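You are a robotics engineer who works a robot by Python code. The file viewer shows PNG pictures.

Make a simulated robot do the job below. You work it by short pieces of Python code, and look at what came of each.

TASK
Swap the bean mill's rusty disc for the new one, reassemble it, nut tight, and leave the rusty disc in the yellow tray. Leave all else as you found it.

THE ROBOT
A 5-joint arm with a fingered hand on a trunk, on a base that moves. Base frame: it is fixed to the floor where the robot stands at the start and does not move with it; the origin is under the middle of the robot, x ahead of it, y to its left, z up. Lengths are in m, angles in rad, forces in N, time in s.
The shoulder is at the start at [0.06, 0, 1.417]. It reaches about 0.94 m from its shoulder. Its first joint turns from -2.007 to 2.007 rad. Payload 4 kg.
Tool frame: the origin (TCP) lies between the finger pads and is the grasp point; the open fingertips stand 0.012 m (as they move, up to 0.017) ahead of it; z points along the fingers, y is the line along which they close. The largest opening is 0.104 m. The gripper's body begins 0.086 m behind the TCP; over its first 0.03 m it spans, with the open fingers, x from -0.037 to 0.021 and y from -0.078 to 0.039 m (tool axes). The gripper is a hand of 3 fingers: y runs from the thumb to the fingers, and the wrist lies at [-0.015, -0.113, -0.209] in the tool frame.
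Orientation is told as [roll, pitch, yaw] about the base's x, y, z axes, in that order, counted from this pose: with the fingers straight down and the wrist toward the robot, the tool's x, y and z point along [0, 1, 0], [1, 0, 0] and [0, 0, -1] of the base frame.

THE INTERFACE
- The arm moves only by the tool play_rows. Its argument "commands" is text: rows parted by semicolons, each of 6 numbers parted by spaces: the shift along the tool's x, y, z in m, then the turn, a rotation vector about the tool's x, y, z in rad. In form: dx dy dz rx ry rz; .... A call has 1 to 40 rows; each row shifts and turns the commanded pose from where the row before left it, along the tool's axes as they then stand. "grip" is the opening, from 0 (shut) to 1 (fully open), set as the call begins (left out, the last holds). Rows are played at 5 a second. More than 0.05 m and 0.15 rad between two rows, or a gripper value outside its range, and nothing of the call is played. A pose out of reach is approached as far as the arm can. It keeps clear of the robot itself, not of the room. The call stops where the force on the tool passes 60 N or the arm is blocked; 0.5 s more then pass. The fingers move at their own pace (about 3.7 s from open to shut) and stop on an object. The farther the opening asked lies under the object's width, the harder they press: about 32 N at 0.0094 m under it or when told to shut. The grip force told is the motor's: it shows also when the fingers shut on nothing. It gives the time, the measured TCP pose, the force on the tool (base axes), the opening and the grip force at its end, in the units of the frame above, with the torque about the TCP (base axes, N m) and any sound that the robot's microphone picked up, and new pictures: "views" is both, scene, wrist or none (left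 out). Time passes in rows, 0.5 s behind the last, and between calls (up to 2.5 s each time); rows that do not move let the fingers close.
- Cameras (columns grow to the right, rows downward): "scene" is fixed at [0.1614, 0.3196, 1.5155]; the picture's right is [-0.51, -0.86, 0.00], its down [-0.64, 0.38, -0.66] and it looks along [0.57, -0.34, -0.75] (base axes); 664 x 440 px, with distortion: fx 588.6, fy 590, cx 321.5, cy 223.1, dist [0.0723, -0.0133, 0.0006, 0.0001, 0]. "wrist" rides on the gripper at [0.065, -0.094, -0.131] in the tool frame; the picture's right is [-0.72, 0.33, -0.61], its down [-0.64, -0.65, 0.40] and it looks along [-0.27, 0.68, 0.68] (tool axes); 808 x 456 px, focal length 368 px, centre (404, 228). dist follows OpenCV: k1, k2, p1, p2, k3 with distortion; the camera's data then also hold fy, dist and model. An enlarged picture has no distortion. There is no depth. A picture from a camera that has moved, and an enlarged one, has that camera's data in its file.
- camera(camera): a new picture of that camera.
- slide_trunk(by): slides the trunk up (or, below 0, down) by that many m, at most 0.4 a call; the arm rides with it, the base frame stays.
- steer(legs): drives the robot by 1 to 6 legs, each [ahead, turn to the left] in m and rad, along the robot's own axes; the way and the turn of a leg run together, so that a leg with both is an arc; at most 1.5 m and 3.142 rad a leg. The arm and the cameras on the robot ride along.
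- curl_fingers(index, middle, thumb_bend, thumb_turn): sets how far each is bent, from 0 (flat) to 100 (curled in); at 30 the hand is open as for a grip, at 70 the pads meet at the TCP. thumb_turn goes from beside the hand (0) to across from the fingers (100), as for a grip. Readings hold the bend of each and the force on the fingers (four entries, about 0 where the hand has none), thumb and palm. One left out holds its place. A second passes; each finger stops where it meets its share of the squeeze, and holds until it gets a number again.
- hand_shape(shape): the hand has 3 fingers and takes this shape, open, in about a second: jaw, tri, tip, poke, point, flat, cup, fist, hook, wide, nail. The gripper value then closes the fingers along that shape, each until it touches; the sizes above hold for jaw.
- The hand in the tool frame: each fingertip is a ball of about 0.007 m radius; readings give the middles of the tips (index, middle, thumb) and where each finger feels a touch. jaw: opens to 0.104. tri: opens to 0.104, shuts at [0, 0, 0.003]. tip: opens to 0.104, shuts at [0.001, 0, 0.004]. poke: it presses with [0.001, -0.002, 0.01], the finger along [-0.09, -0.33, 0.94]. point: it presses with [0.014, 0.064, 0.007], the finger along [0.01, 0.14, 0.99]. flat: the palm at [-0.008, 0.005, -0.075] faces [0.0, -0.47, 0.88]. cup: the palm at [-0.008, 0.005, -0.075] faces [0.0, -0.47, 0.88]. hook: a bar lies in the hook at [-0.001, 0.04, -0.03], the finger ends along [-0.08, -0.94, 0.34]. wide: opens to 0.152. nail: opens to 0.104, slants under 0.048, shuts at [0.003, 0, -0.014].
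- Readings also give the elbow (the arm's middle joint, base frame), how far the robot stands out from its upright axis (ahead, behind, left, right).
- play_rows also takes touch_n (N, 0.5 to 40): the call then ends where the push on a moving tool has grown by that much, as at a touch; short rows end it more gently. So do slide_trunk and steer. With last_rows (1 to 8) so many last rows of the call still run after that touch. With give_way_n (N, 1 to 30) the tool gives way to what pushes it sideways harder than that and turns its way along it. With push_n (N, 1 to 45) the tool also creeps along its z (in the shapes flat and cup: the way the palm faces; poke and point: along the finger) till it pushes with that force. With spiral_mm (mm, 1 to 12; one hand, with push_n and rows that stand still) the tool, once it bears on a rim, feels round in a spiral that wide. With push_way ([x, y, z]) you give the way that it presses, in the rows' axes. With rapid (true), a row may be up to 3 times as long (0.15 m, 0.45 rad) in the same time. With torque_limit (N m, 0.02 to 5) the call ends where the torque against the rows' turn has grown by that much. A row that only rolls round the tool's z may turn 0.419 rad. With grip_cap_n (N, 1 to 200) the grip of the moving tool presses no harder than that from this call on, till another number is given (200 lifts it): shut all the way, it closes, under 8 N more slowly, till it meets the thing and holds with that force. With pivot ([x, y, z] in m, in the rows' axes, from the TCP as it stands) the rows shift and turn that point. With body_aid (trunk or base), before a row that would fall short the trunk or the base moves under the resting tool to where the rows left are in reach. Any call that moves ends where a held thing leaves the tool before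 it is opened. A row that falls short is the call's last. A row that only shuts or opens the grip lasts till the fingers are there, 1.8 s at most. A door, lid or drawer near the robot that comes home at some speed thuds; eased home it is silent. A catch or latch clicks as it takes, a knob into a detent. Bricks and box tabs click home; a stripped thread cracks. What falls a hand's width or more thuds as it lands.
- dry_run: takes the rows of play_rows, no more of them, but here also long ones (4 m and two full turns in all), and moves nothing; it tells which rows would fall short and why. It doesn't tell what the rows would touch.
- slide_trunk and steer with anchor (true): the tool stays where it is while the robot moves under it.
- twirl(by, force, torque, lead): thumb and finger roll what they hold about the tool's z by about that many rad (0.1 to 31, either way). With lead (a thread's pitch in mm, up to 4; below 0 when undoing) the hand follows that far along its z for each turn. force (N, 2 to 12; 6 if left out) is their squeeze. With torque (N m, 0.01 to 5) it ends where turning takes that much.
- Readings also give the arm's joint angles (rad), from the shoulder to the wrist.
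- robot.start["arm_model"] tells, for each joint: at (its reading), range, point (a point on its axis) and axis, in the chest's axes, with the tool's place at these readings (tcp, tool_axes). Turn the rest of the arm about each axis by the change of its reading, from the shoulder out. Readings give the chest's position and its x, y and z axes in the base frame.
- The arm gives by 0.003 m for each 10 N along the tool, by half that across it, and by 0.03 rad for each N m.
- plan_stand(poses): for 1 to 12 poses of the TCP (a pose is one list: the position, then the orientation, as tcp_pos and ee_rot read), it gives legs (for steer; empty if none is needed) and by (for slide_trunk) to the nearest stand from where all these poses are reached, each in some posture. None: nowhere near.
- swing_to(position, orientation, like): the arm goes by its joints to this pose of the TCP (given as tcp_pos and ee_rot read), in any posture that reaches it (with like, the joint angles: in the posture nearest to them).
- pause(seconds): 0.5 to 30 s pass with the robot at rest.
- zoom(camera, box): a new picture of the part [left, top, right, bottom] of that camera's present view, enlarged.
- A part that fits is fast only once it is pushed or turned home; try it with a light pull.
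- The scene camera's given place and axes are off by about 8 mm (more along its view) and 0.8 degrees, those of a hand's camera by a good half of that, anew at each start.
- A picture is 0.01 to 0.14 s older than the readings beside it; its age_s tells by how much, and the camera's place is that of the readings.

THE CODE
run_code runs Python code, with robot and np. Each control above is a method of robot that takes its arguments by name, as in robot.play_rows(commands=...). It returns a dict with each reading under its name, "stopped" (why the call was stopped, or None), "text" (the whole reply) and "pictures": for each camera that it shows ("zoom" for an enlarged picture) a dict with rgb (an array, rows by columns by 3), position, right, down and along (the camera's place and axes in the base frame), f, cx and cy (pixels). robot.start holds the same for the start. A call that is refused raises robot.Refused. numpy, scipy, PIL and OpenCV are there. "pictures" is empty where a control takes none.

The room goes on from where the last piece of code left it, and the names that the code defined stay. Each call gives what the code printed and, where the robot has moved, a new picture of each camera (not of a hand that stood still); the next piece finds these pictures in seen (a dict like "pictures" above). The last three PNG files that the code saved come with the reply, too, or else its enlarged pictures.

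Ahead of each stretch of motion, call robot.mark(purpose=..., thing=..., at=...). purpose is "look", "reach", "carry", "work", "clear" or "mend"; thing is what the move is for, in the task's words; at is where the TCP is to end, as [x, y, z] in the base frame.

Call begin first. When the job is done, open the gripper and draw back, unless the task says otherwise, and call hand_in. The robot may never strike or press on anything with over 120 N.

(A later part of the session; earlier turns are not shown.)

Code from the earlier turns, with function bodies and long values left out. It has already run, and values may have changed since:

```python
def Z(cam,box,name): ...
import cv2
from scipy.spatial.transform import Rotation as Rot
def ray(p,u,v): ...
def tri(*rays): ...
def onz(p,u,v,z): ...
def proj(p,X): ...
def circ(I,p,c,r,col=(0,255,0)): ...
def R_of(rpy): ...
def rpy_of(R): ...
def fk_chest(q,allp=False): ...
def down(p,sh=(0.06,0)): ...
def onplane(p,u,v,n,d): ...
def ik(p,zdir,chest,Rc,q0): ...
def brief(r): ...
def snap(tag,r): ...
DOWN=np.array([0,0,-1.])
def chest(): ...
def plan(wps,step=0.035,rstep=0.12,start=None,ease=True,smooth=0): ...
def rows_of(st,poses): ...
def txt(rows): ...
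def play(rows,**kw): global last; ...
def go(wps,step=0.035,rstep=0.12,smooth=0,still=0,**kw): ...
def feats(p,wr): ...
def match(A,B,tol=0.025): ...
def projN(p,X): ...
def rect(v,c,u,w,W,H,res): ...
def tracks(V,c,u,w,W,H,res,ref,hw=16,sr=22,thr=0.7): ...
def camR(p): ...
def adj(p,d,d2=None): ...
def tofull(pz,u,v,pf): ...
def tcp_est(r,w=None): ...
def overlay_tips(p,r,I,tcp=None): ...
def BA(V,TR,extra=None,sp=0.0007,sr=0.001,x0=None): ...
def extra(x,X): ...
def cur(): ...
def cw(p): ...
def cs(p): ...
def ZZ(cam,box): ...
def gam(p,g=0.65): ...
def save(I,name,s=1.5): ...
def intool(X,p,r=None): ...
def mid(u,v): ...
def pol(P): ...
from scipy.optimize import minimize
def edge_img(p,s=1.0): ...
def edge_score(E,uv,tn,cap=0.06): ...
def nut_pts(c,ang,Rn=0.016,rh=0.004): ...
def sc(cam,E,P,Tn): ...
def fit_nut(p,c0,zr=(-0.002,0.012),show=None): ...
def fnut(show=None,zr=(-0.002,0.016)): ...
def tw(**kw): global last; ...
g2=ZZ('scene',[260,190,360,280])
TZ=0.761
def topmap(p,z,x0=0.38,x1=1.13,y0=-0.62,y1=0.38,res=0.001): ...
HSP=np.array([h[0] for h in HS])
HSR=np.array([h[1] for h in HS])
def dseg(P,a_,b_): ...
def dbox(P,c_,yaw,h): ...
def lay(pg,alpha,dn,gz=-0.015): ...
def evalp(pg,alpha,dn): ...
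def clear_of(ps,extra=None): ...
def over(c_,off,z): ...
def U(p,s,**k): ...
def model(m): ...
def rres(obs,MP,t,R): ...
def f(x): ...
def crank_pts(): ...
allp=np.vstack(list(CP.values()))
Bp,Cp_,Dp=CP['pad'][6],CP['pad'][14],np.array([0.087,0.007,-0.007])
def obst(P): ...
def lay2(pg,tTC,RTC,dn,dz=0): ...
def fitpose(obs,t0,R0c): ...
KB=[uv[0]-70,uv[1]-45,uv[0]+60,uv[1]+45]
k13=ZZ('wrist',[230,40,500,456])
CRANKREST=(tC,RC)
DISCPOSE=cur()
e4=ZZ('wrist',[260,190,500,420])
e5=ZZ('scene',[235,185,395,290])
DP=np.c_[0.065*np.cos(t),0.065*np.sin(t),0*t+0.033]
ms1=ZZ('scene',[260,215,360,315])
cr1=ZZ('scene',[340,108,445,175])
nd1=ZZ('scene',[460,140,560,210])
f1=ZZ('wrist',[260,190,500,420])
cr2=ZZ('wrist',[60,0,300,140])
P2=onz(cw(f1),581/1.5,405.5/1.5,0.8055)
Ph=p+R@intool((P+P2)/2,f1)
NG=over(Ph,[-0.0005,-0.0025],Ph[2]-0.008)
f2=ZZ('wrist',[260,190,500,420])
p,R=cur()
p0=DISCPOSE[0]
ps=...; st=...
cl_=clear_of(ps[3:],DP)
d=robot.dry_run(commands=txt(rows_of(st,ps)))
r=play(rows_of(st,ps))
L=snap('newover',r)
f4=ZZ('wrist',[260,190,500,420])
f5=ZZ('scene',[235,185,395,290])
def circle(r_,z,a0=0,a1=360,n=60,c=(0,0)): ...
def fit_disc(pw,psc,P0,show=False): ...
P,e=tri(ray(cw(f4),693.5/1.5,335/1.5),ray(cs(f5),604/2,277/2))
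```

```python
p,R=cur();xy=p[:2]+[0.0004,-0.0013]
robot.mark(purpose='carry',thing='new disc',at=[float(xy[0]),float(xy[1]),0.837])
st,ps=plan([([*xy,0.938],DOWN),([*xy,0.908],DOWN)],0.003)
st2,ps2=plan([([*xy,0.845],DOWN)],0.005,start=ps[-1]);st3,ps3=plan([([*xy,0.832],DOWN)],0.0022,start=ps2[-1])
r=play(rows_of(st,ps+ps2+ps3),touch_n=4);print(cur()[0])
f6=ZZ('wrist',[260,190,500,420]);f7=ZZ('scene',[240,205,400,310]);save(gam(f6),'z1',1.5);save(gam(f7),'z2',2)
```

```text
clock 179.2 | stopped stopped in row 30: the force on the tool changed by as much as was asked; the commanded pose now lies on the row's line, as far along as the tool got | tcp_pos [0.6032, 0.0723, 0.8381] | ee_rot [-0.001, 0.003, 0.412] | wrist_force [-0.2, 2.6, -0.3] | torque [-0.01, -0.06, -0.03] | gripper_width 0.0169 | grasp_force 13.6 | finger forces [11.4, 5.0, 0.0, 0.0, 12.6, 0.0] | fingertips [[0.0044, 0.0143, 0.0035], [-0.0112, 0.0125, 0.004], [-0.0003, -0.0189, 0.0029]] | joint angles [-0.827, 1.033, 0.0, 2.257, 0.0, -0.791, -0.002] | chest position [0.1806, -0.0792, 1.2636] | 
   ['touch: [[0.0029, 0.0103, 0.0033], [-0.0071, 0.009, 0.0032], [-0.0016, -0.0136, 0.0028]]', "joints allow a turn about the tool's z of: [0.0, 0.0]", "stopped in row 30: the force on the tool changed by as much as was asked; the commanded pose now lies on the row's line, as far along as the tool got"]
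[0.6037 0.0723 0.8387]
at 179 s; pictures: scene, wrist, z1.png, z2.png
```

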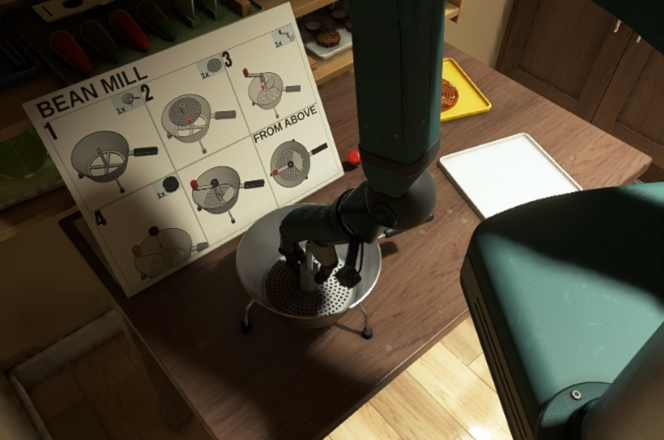

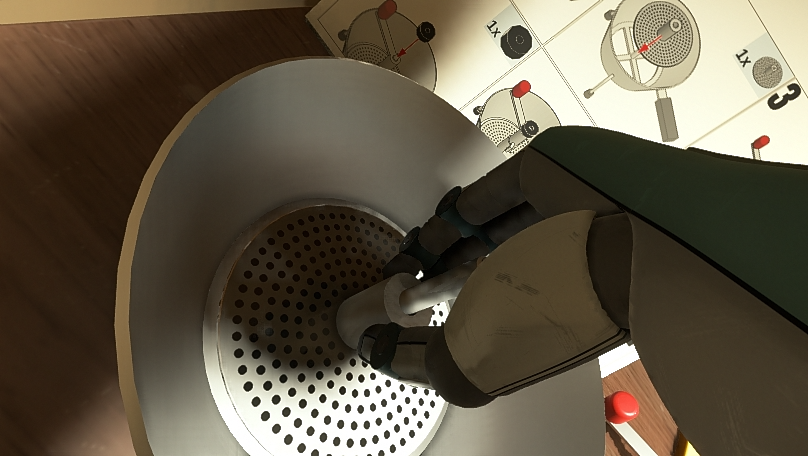

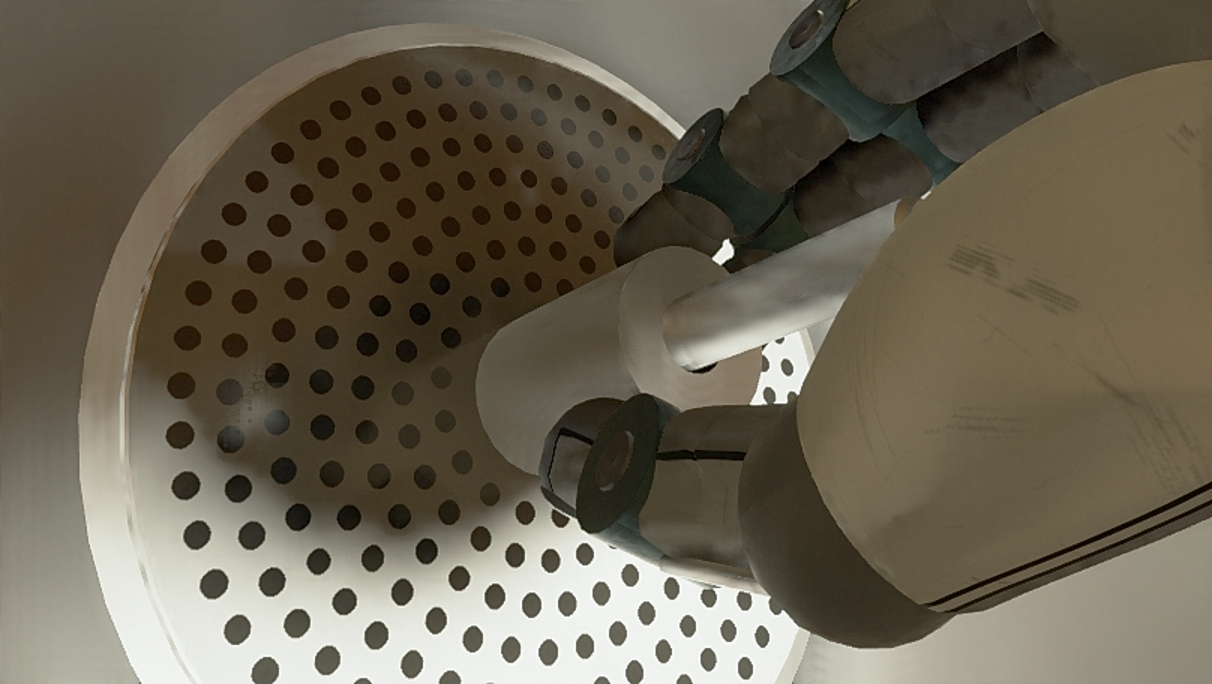

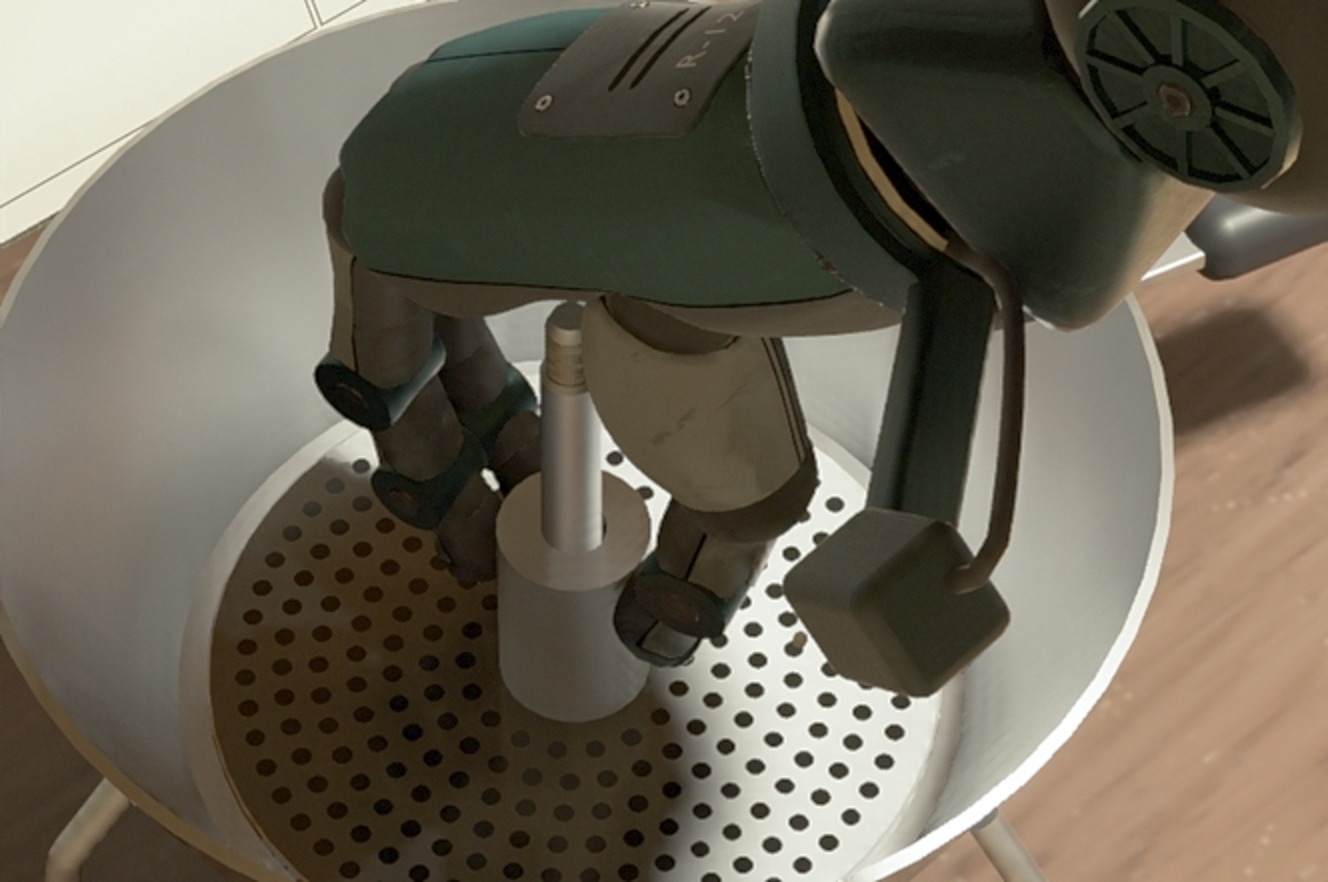

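```python
obsR=U(cs(cr1),2,top=(730,409),root=(692,481),hiOut=(1128,663),hiIn=(866,523),loOut=(859,108),brN=(904,523),brF=(919,486))+U(cw(cr2),2,hiOut=(757,856),brN=(481,346),brF=(547,308))+U(cw(k13),2,top=(910,546),end=(570,211),root=(852,530),loOut=(929,641))
tC,RC=fitpose(obsR,*CRANKREST);CRANKREST=(tC,RC);print(tC,RC,[(tC+RC@v)[2]-TZ for v in (Bp,Cp_,Dp)])
TOPT=np.array([-0.0005,-0.0025,-0.0125])
def grasp_for(tC,RC):
    ch,Rc=chest();p=tC.copy()
    for _ in range(3):
        q,R,e=ik(p,-RC[:,2],ch,Rc,[-0.2,1.4,0,1.8,0,-1.1,-0.6]);p=tC-R@TOPT
    return p,R,q
pG,RG,q=grasp_for(tC,RC);print(pG,rpy_of(RG),q,'alpha',np.degrees(np.arctan2(*(RG.T@RC[:,0])[:2])),clear_of([(pG,RG)]))
robot.mark(purpose='clear',thing='new disc',at=[0.604,0.072,0.94])
r=play([np.zeros(6)]*2,grip=0.44)
p,R=cur();zG=RG[:,2]
pre=pG+[0,0,0.022]-0.005*zG
st,ps=plan([([*p[:2],0.955],DOWN),([0.67,-0.05,0.955],DOWN*0.7+zG*0.3),([pre[0]+0.003,pre[1]-0.003,0.915],zG),(pre,zG)],0.03,rstep=0.12,smooth=2)
CW=allp@RC.T+tC;cl_=clear_of(ps)
print(cl_,min((np.linalg.norm((HSP@R_.T+p_)[:,None]-CW,axis=2)-HSR[:,None]).min() for p_,R_ in ps),len(ps))
print([(round(float(x[0][2]),3),clear_of([x])['post']) for x in ps[:8]])
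d=robot.dry_run(commands=txt(rows_of(st,ps)));print(d['text'])
```

```text
rms 0.53 [ 0.19 -0.01  0.24 -1.65 -7.33  4.81]
[ 0.7942 -0.2207  0.8091] [[ 0.2925 -0.8714 -0.394 ]
 [ 0.8543  0.053   0.5171]
 [-0.4297 -0.4878  0.7599]] [np.float64(0.0008274849274134688), np.float64(-0.000533888606988886), np.float64(0.001973025571423759)]
[ 0.8012 -0.2258  0.7997] [-0.6889 -0.1769  0.4405] [-0.2321  1.3525  0.      1.7442  0.     -1.0014 -0.8078] alpha 57.08507821337479 {'handle': 0.022, 'bowl': 0.089, 'white': 0.04, 'hub': 0.146, 'yellow': 0.053, 'board': 0.063, 'post': 0.192}
clock 180.6 | stopped None | tcp_pos [0.6033, 0.0725, 0.8379] | ee_rot [-0.001, 0.005, 0.412] | wrist_force [-0.4, 0.6, 0.4] | torque [0.0, -0.01, 0.05] | gripper_width 0.0441 | grasp_force 0.0 | finger forces [0.1, 0.0, 0.0, 0.1, 0.1, 0.1] | fingertips [[0.0059, 0.0293, 0.004], [-0.0121, 0.0309, 0.0036], [0.0005, -0.0306, 0.0034]] | joint angles [-0.829, 1.033, 0.0, 2.255, 0.0, -0.789, -0.002] | chest position [0.1806, -0.0795, 1.2636] | 
   ['mean force: [-0.05, 0.72, 0.16]', "joints allow a turn about the tool's z of: [0.0, 0.0]"]
{'handle': 0.018, 'bowl': -0.011, 'white': 0.056, 'hub': 0.15, 'yellow': 0.073, 'board': 0.066, 'post': 0.003} 0.012031045717794168 21
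[(0.846, 0.003), (0.868, 0.018), (0.898, 0.018), (0.928, 0.027), (0.949, 0.043), (0.955, 0.054), (0.955, 0.072), (0.955, 0.095)]
every row is in reach
fingertips at the last pose, as now bent (base frame): [[0.826, -0.209, 0.823], [0.83, -0.221, 0.834], [0.773, -0.239, 0.817]]
at 181 s; pictures: scene, wrist
```

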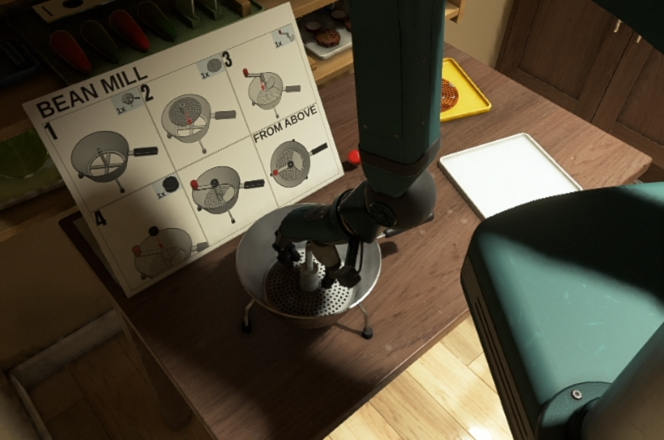

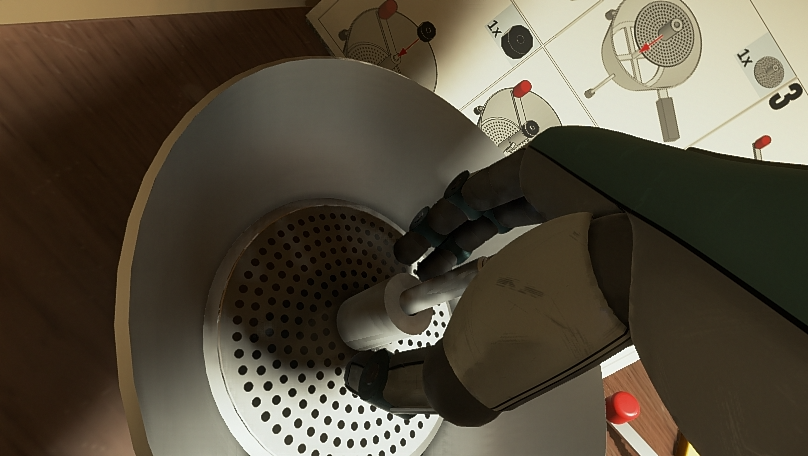

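```python
def grasp_for(tC,RC,zdir):
    ch,Rc=chest();p=tC.copy();gc=tC-0.016*RC[:,2]
    for _ in range(3):
        q,R,e=ik(p,zdir/np.linalg.norm(zdir),ch,Rc,[-0.2,1.4,0,1.8,0,-1.1,-0.6]);p=gc-R@[-0.001,-0.0025,0.0035]
    return p,R,q
RG0=RG.copy()
for dx,dy in ((0,0),(0.05,0),(0,0.05),(0,-0.05),(0.04,0.0)):
    p_,R_,q=grasp_for(tC,RC,RG0@[dx,dy,1]);print(dx,dy,'alpha',np.degrees(np.arctan2(*(R_.T@RC[:,0])[:2])),R_.T@RC[:,2],clear_of([(p_,R_)])['handle'])
pG,RG=p_,R_
p,R=cur();zG=RG[:,2]
pre=pG+[0,0,0.022]-0.005*zG
st,ps=plan([([*p[:2],0.955],DOWN),([0.67,-0.05,0.955],DOWN*0.7+zG*0.3),([pre[0]+0.003,pre[1]-0.003,0.915],zG),(pre,zG)],0.03,rstep=0.12,smooth=2)
cl_=clear_of(ps[3:]);print(cl_);assert min(cl_.values())>0.015
robot.mark(purpose='reach',thing='crank',at=list(map(float,pG)))
r=play(rows_of(st,ps))
r=go([(pG,zG)],step=0.006,touch_n=3);print(cur()[0],pG)
j1=ZZ('wrist',[230,40,500,456]);j2=ZZ('scene',KB);ms3=ZZ('scene',[260,215,360,315]);save(gam(j1),'z1',2);save(gam(ms3),'z2',1.5)
```

```text
0 0 alpha 56.94520511442023 [-0.  0. -1.] 0.021
0.05 0 alpha 61.20598282990731 [ 0.0498 -0.0036 -0.9988] 0.021
0 0.05 alpha 62.35029810035706 [ 0.0046  0.0497 -0.9988] 0.022
0 -0.05 alpha 51.20813274003119 [ 0.0051 -0.0497 -0.9988] 0.023
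0.04 0.0 alpha 60.39046176024524 [ 0.0399 -0.0023 -0.9992] 0.021
{'handle': 0.02, 'bowl': 0.045, 'white': 0.056, 'hub': 0.151, 'yellow': 0.073, 'board': 0.069, 'post': 0.027}
clock 185.2 | stopped None | tcp_pos [0.7989, -0.225, 0.8244] | ee_rot [-0.639, -0.21, 0.394] | wrist_force [0.3, -0.4, 0.0] | torque [0.0, -0.03, 0.0] | gripper_width 0.044 | grasp_force 0.1 | finger forces [0.0, 0.0, 0.0, 0.0, 0.0, 0.0] | fingertips [[0.0059, 0.0293, 0.004], [-0.0121, 0.0309, 0.0036], [0.0005, -0.0306, 0.0034]] | joint angles [-0.23, 1.276, 0.0, 1.817, 0.0, -0.997, -0.738] | chest position [0.1806, -0.0796, 1.2636] | 
   ["joints allow a turn about the tool's z of: [0.0, 0.0]"]
clock 186.7 | stopped None | tcp_pos [0.8013, -0.2247, 0.8005] | ee_rot [-0.638, -0.212, 0.394] | wrist_force [0.4, 0.0, -0.2] | torque [-0.02, -0.03, -0.02] | gripper_width 0.044 | grasp_force 0.1 | finger forces [0.0, 0.1, 0.0, 0.0, 0.0, 0.0] | fingertips [[0.0059, 0.0293, 0.004], [-0.0121, 0.0309, 0.0036], [0.0005, -0.0306, 0.0034]] | joint angles [-0.23, 1.344, 0.0, 1.751, 0.0, -0.998, -0.738] | chest position [0.1805, -0.0796, 1.2636] | 
   ["joints allow a turn about the tool's z of: [0.0, 0.0]"]
[ 0.801  -0.2252  0.8009] [ 0.8012 -0.2256  0.7996]
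at 187 s; pictures: scene, wrist, z1.png, z2.png
```

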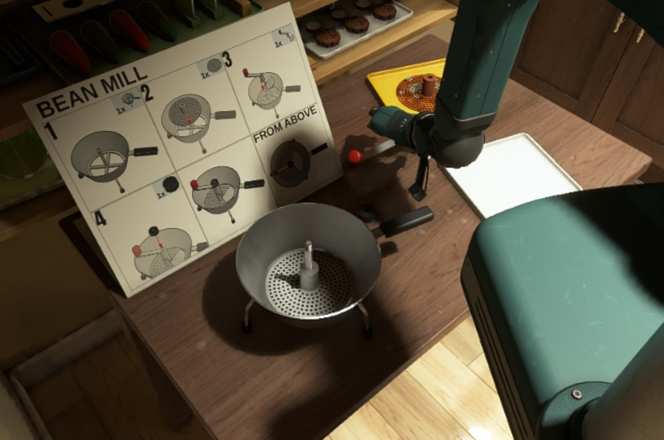

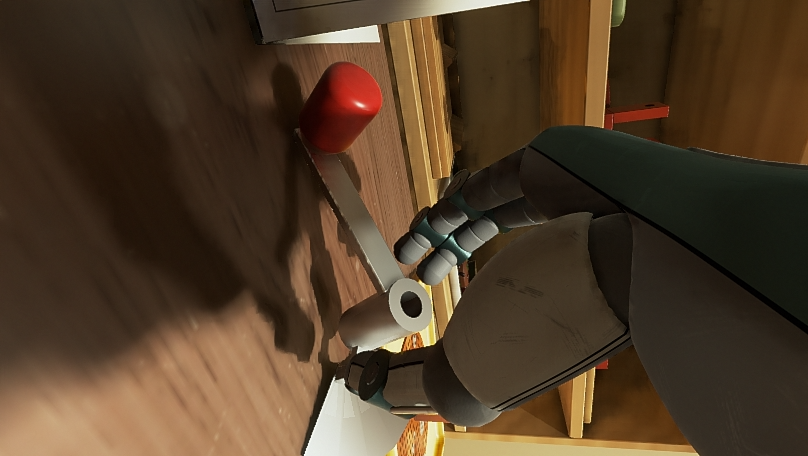

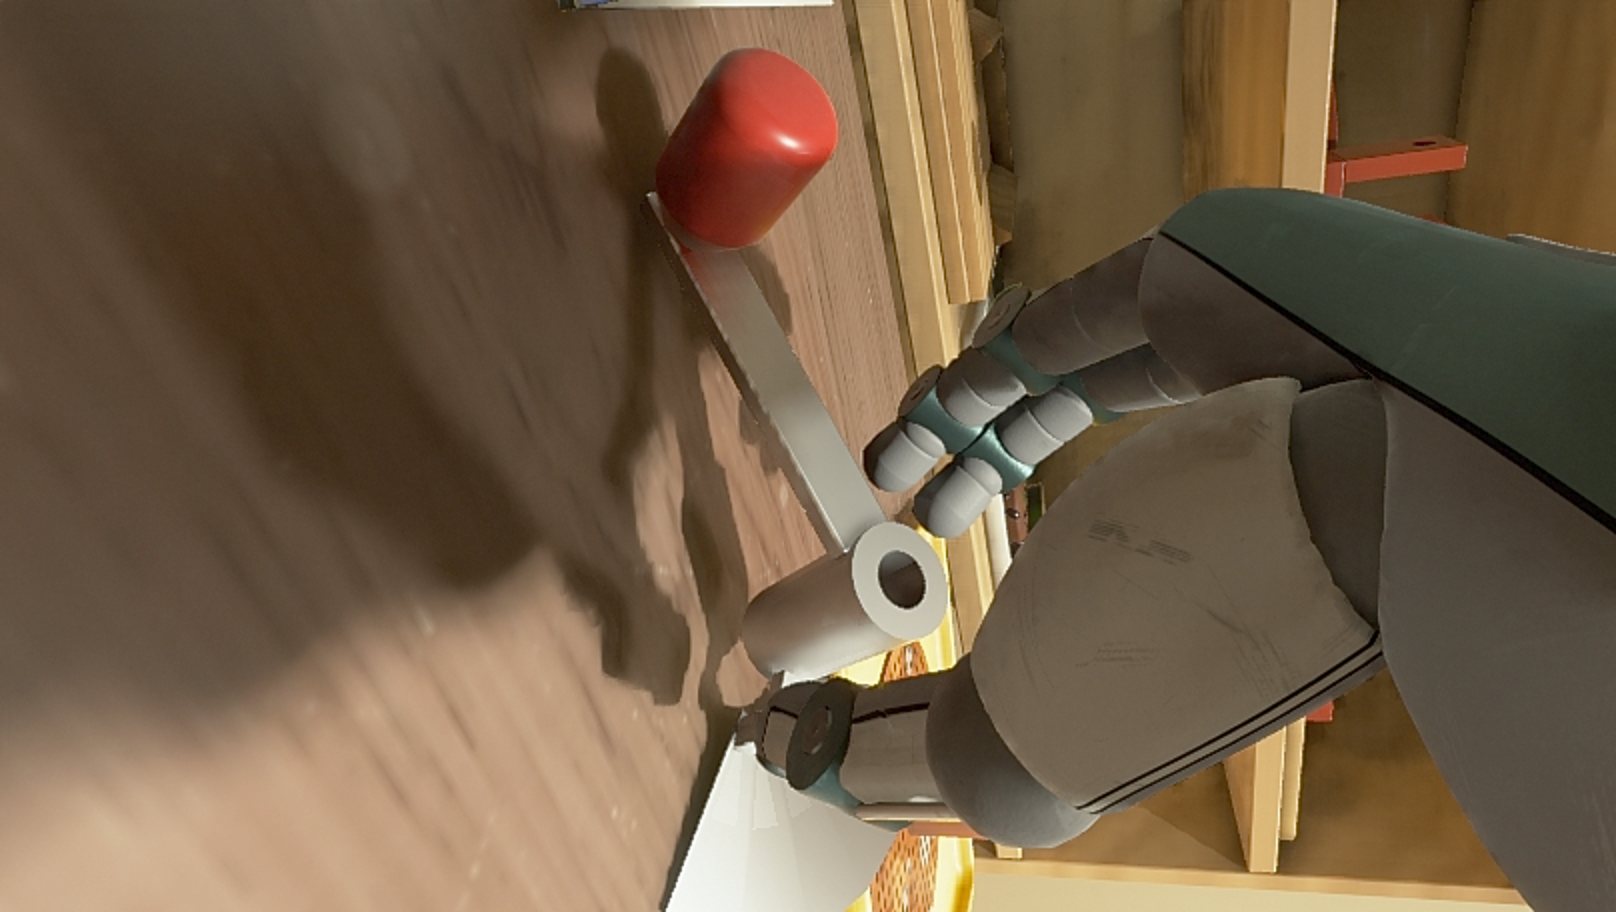

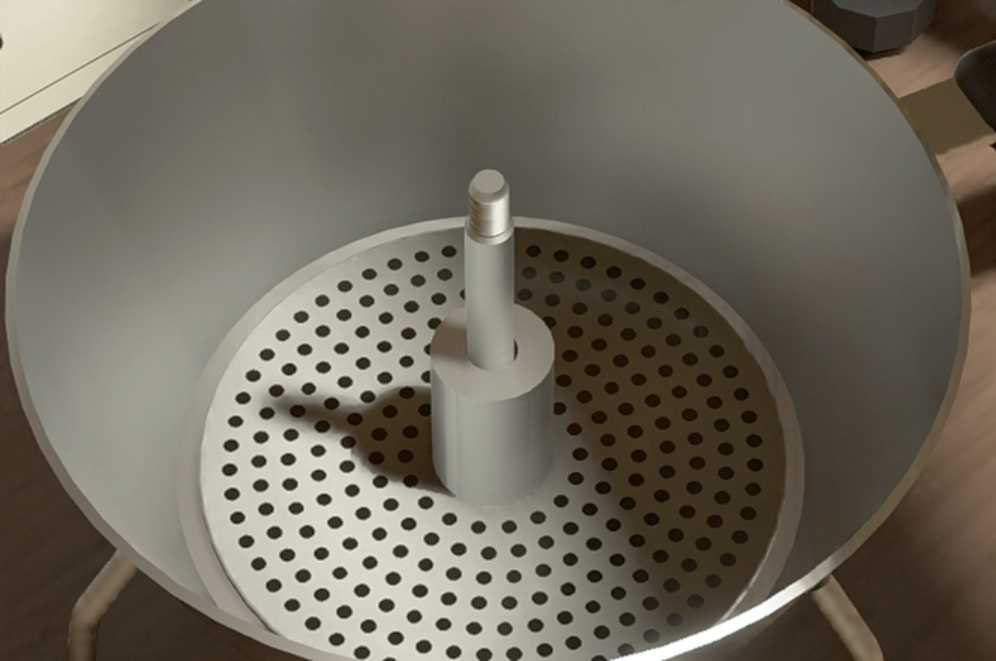

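```python
o,d=ray(cw(j1),901/2,580/2);P=o+d*((tC-o)@d);p,R=cur();gc=intool(P-0.016*RC[:,2],j1);print(P-tC,gc)
dlt=gc-np.array([-0.001,-0.0025,0.0035]);print(dlt);assert np.linalg.norm(dlt)<0.005
r=play([np.r_[dlt,0,0,0]]+[np.zeros(6)]*8,grip=0.0,grip_cap_n=18)
j3=ZZ('wrist',[230,40,500,456]);save(gam(j3),'z1',2)
```

```text
[-0.001  -0.0016 -0.0006] [-0.0006 -0.0039  0.005 ]
[ 0.0004 -0.0014  0.0015]
clock 189.0 | stopped None | tcp_pos [0.8008, -0.2249, 0.7989] | ee_rot [-0.64, -0.212, 0.392] | wrist_force [0.4, -0.2, 0.4] | torque [0.03, 0.0, 0.01] | gripper_width 0.0129 | grasp_force 12.6 | finger forces [7.6, 3.4, 0.0, 0.1, 11.2, 0.0] | fingertips [[0.0064, 0.0118, 0.0035], [-0.0125, 0.0091, 0.0044], [-0.0002, -0.0181, 0.0029]] | joint angles [-0.23, 1.349, 0.0, 1.749, 0.0, -1.0, -0.738] | chest position [0.1806, -0.0796, 1.2636] | 
   ['mean force: [-0.01, 0.15, 0.28]', 'touch: [[0.0035, 0.008, 0.0036], [-0.0089, 0.0048, 0.0041], [0.0007, -0.0127, 0.003]]', "joints allow a turn about the tool's z of: [0.0, 0.0]"]
at 189 s; pictures: scene, wrist, z1.png
```

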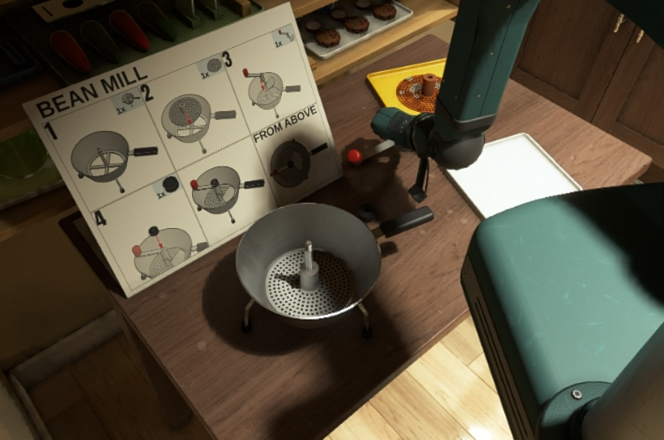

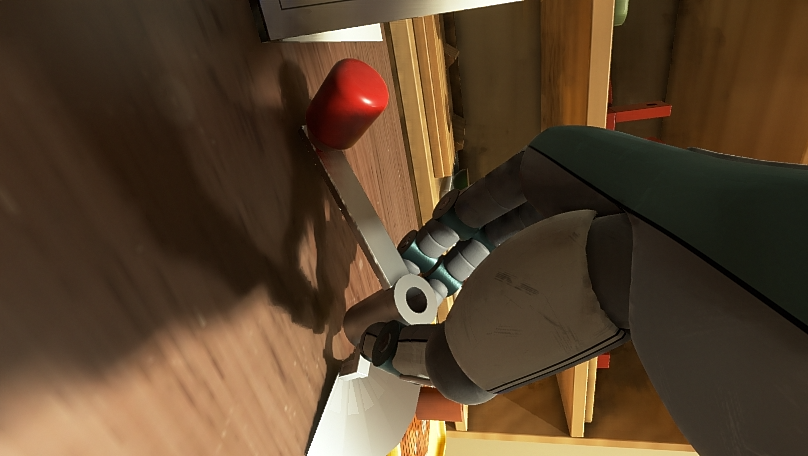

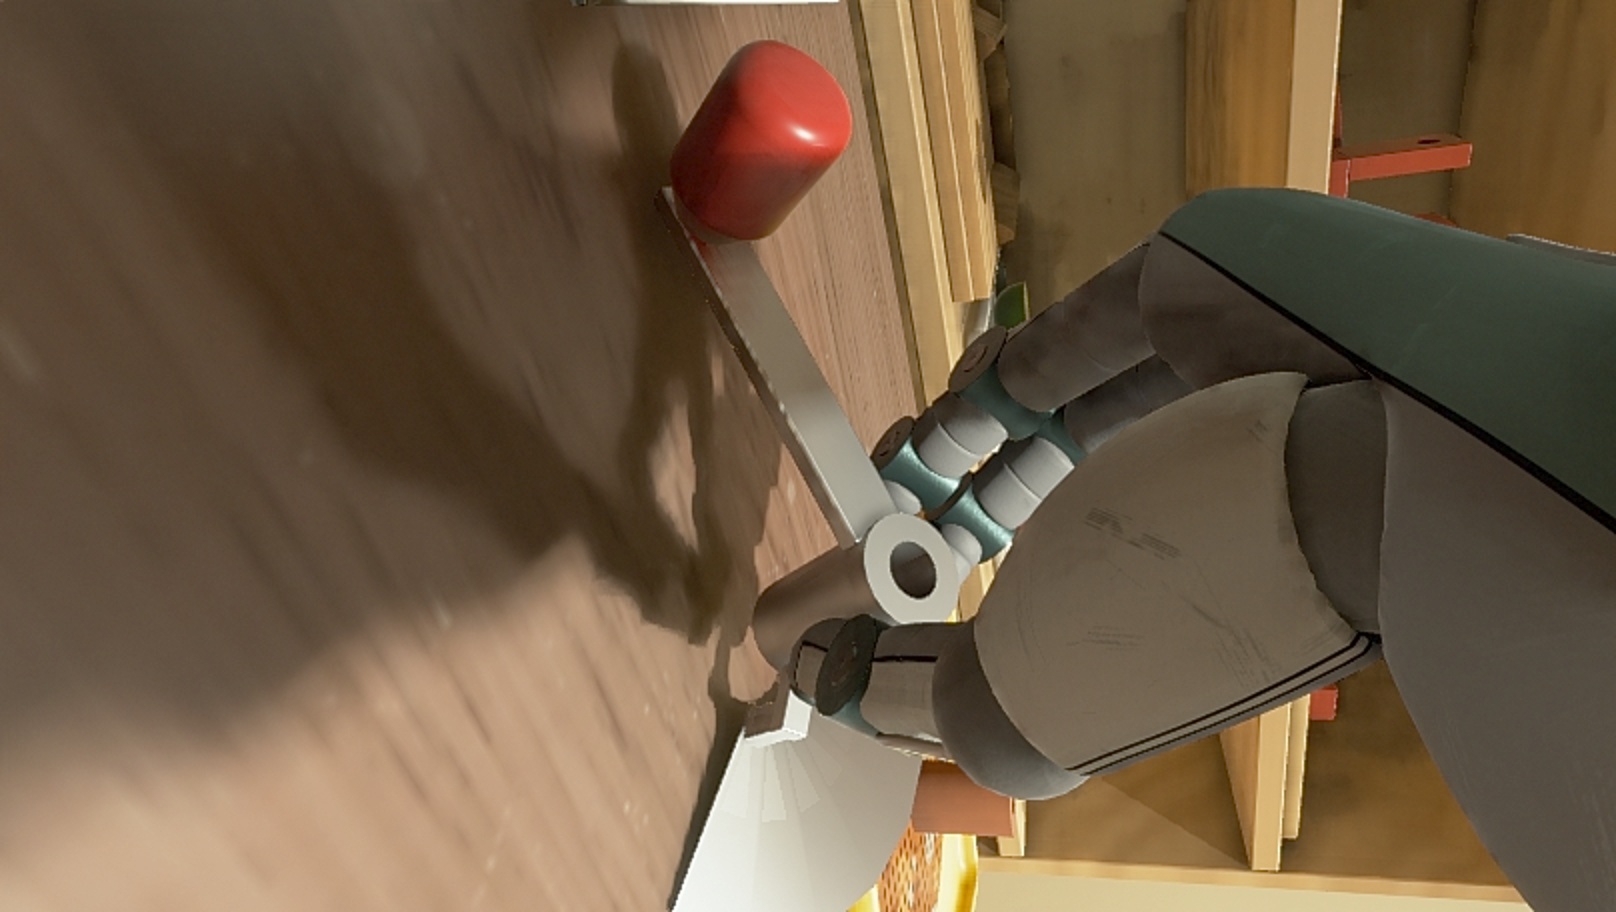

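```python
p,R=cur();tTC=np.array([-0.0004,-0.0025,-0.0125]);RTC=R.T@RC
POST=np.array([0.6020,0.0718])
def ins_pose(tTC,RTC,ztop):
    ch,Rc=chest();zd=DOWN.copy();p=np.r_[POST,ztop]
    for _ in range(8):
        q,R,e=ik(p,zd,ch,Rc,[-0.83,0.7,0,2.4,0,-0.6,0]);ax_=R@RTC[:,2]
        zd=Rot.from_rotvec(np.cross(ax_,[0,0,1])).apply(R[:,2]);p=np.r_[POST,ztop]-R@tTC
    return p,R
pI,RI=ins_pose(tTC,RTC,0.968);print(pI,rpy_of(RI));Pt=allp@RTC.T+tTC
st,ps=plan([([*p[:2],0.93],R[:,2]),([0.66,-0.06,0.978],RI[:,2]*0.75+R[:,2]*0.25),([*pI[:2],0.978],RI[:,2]),(pI,RI[:,2])],0.025,rstep=0.1,smooth=2.5)
print(len(ps),clear_of(ps,Pt));d=robot.dry_run(commands=txt(rows_of(st,ps)));assert 'every row' in d['text']
robot.mark(purpose='carry',thing='crank',at=[float(pI[0]),float(pI[1]),0.875])
r=play(rows_of(st,ps));L=snap('crankback',r);print(tcp_est(r,L['w']))
j4=ZZ('wrist',[230,40,500,456]);j5=ZZ('scene',[220,175,380,290]);save(gam(j4),'z1',2);save(gam(j5),'z2',2)
```

```text
[0.604  0.0735 0.9555] [0.0395 0.0029 0.3541]
24 {'handle': 0.02, 'bowl': 0.072, 'white': 0.043, 'hub': 0.147, 'yellow': 0.056, 'board': 0.066, 'post': 0.048, 'chandle': 0.039, 'cbowl': 0.02, 'cwhite': 0.011, 'chub': 0.127, 'cyellow': 0.008, 'cboard': 0.018, 'cpost': 0.01}
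clock 194.2 | stopped None | tcp_pos [0.6029, 0.0713, 0.9537] | ee_rot [0.033, -0.002, 0.361] | wrist_force [0.2, -0.3, -1.4] | torque [-0.06, -0.05, -0.02] | gripper_width 0.012 | grasp_force 18.0 | finger forces [12.0, 5.9, 0.0, 0.0, 15.9, 0.1] | fingertips [[0.0037, 0.0125, 0.0048], [-0.011, 0.0091, 0.0038], [-0.0002, -0.0181, 0.0029]] | joint angles [-0.824, 0.63, 0.0, 2.44, 0.0, -0.574, 0.056] | chest position [0.1808, -0.0793, 1.2636] | 
   ['touch: [[0.0044, 0.0078, 0.0029], [-0.0089, 0.0052, 0.0051], [-0.0002, -0.0127, 0.0031]]', "joints allow a turn about the tool's z of: [0.0, 0.0]"]
[[0.6029 0.0713 0.9537]
 [0.6026 0.0724 0.956 ]
 [0.6037 0.0732 0.9549]]
at 194 s; pictures: scene, wrist, z1.png, z2.png
```

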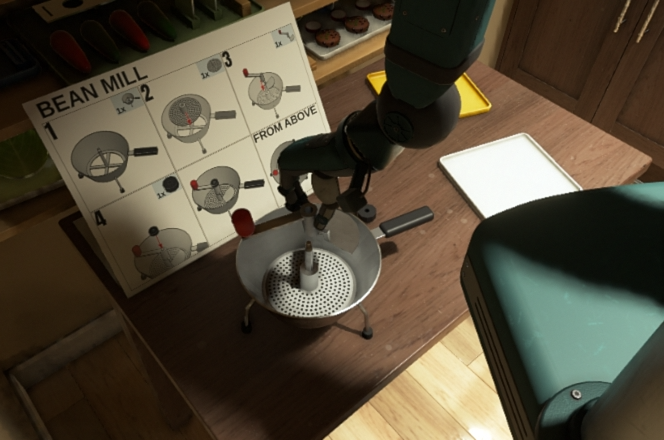

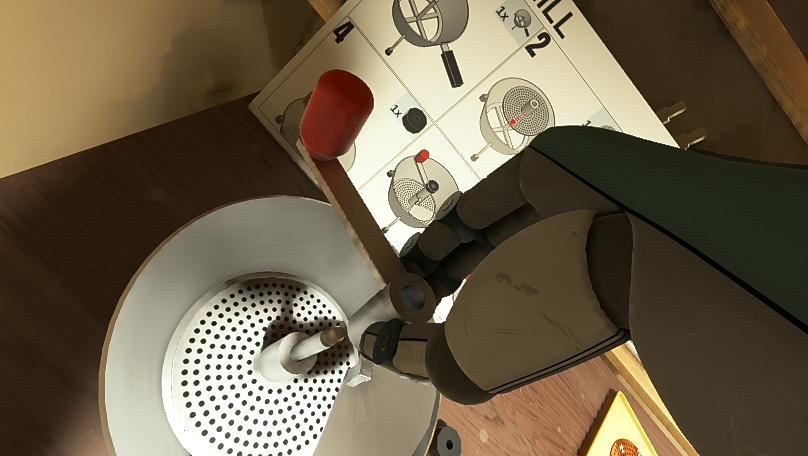

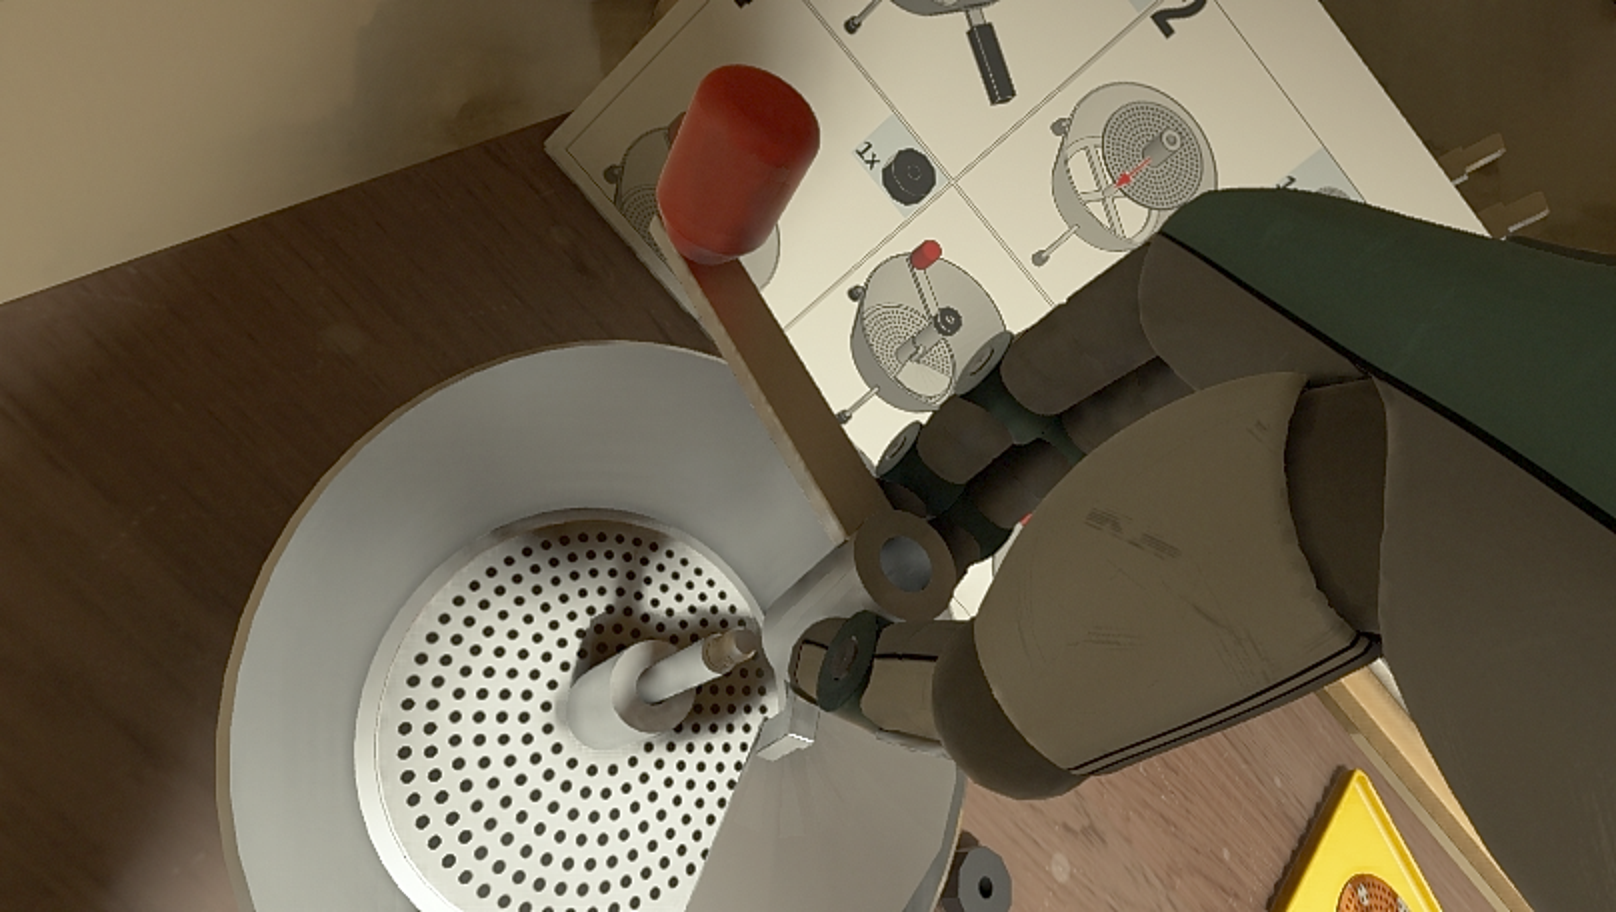

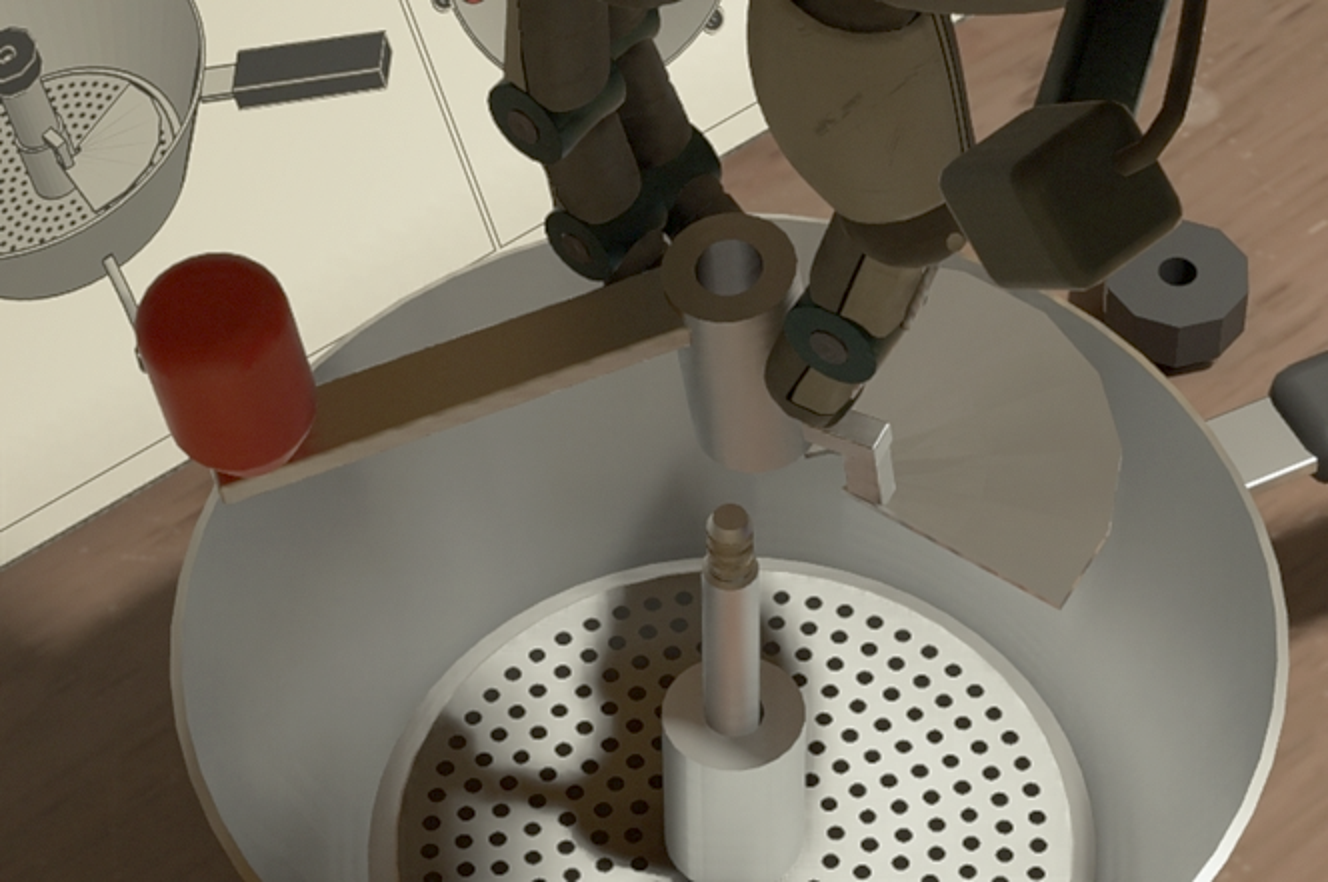

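```python
p,R=cur()
obs=U(cs(j5),2,top=(729,267),end=(220,487),root=(688,328),hiOut=(1061,603),hiIn=(844,487),brN=(874,448),brF=(889,423))+U(cw(j4),2,top=(905,565),end=(657,217),root=(850,537),brN=(788,733),brF=(813,741),hiIn=(762,720))
tC,RC=fitpose(obs,p+R@tTC,R@RTC);print(tC,Rot.from_matrix(RC).as_euler('xyz',degrees=True),RC[:,2],'bottom',tC-0.044*RC[:,2])
Pp,e=tri(ray(cw(j4),745/2,641/2),ray(cs(j5),730/2,517/2));print('post',Pp,e,onz(cs(j5),730/2,517/2,0.9024))
tTC=R.T@(tC-p);RTC=R.T@RC;print(tTC,RTC[:,2])
```

```text
rms 0.54 [-0.75  2.63  0.87 -6.78 -0.12 -2.38]
[0.6003 0.0733 0.9682] [-1.9524  7.8061 78.3176] [-0.0059  0.1398  0.9902] bottom [0.6005 0.0671 0.9246]
post [0.6    0.0735 0.9057] [np.float64(0.0005198751683721254), np.float64(0.0005198751683718548)] [0.6018 0.072  0.9024]
[ 0.0024 -0.0023 -0.0133] [ 0.1655  0.0459 -0.9851]
at 194 s; pictures: none, as the robot has not moved
```

```python
PT=np.array([0.6019,0.0719,0.9024]);POST=PT[:2]
def fixcam(pw,uv):
    cam=cw(pw);o,d=ray(cam,*uv);dl=(PT-o)-d*((PT-o)@d);cam=dict(cam);cam['position']=cam['position']+dl;print('cam shift',dl);return cam
cj=fixcam(j4,(745/2,641/2))
obs=[(cj if o[0]['f']==j4['f'] else o[0],o[1],o[2]) for o in obs]
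tC,RC=fitpose(obs,tC,RC);print(tC,RC[:,2],'bottom',tC-0.044*RC[:,2])
tTC=R.T@(tC-p);RTC=R.T@RC;print(tTC)
pI,RI=ins_pose(tTC,RTC,0.9024+0.044+0.004);print(pI,rpy_of(RI),Rot.from_matrix(RI@RTC).as_euler('xyz',degrees=True))
r=go([(pI+[0,0,0.004],RI[:,2]),(pI,RI[:,2])],step=0.004,rstep=0.05);print(cur()[0])
j6=ZZ('wrist',[230,40,500,456]);j7=ZZ('scene',[220,175,380,290]);save(gam(j6),'z1',2);save(gam(j7),'z2',2)
```

```text
cam shift [-0.0005 -0.0013 -0.0001]
rms 0.28 [ 0.88 -1.03 -1.5   0.03  0.35 -0.05]
[0.6011 0.0722 0.9667] [0.0013 0.1392 0.9903] bottom [0.6011 0.0661 0.9231]
[ 0.001  -0.0018 -0.0118]
[0.6041 0.0732 0.9387] [ 0.1633 -0.0524  0.1912] [ 0.      0.     68.8971]
clock 195.4 | stopped None | tcp_pos [0.604, 0.0735, 0.9382] | ee_rot [0.164, -0.047, 0.19] | wrist_force [0.1, 0.6, -1.4] | torque [-0.04, -0.02, -0.01] | gripper_width 0.0122 | grasp_force 17.6 | finger forces [11.9, 6.3, 0.0, 0.0, 16.7, 0.2] | fingertips [[0.0037, 0.0125, 0.0048], [-0.0106, 0.0103, 0.0034], [-0.0022, -0.0173, 0.0025]] | joint angles [-0.81, 0.721, 0.0, 2.454, 0.0, -0.742, 0.253] | chest position [0.1808, -0.0793, 1.2636] | 
   ['touch: [[0.0038, 0.0083, 0.0026], [-0.0093, 0.006, 0.0041], [-0.0007, -0.0126, 0.003]]', "joints allow a turn about the tool's z of: [0.0, 0.0]"]
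[0.6037 0.0737 0.939 ]
at 195 s; pictures: scene, wrist, z1.png, z2.png
```

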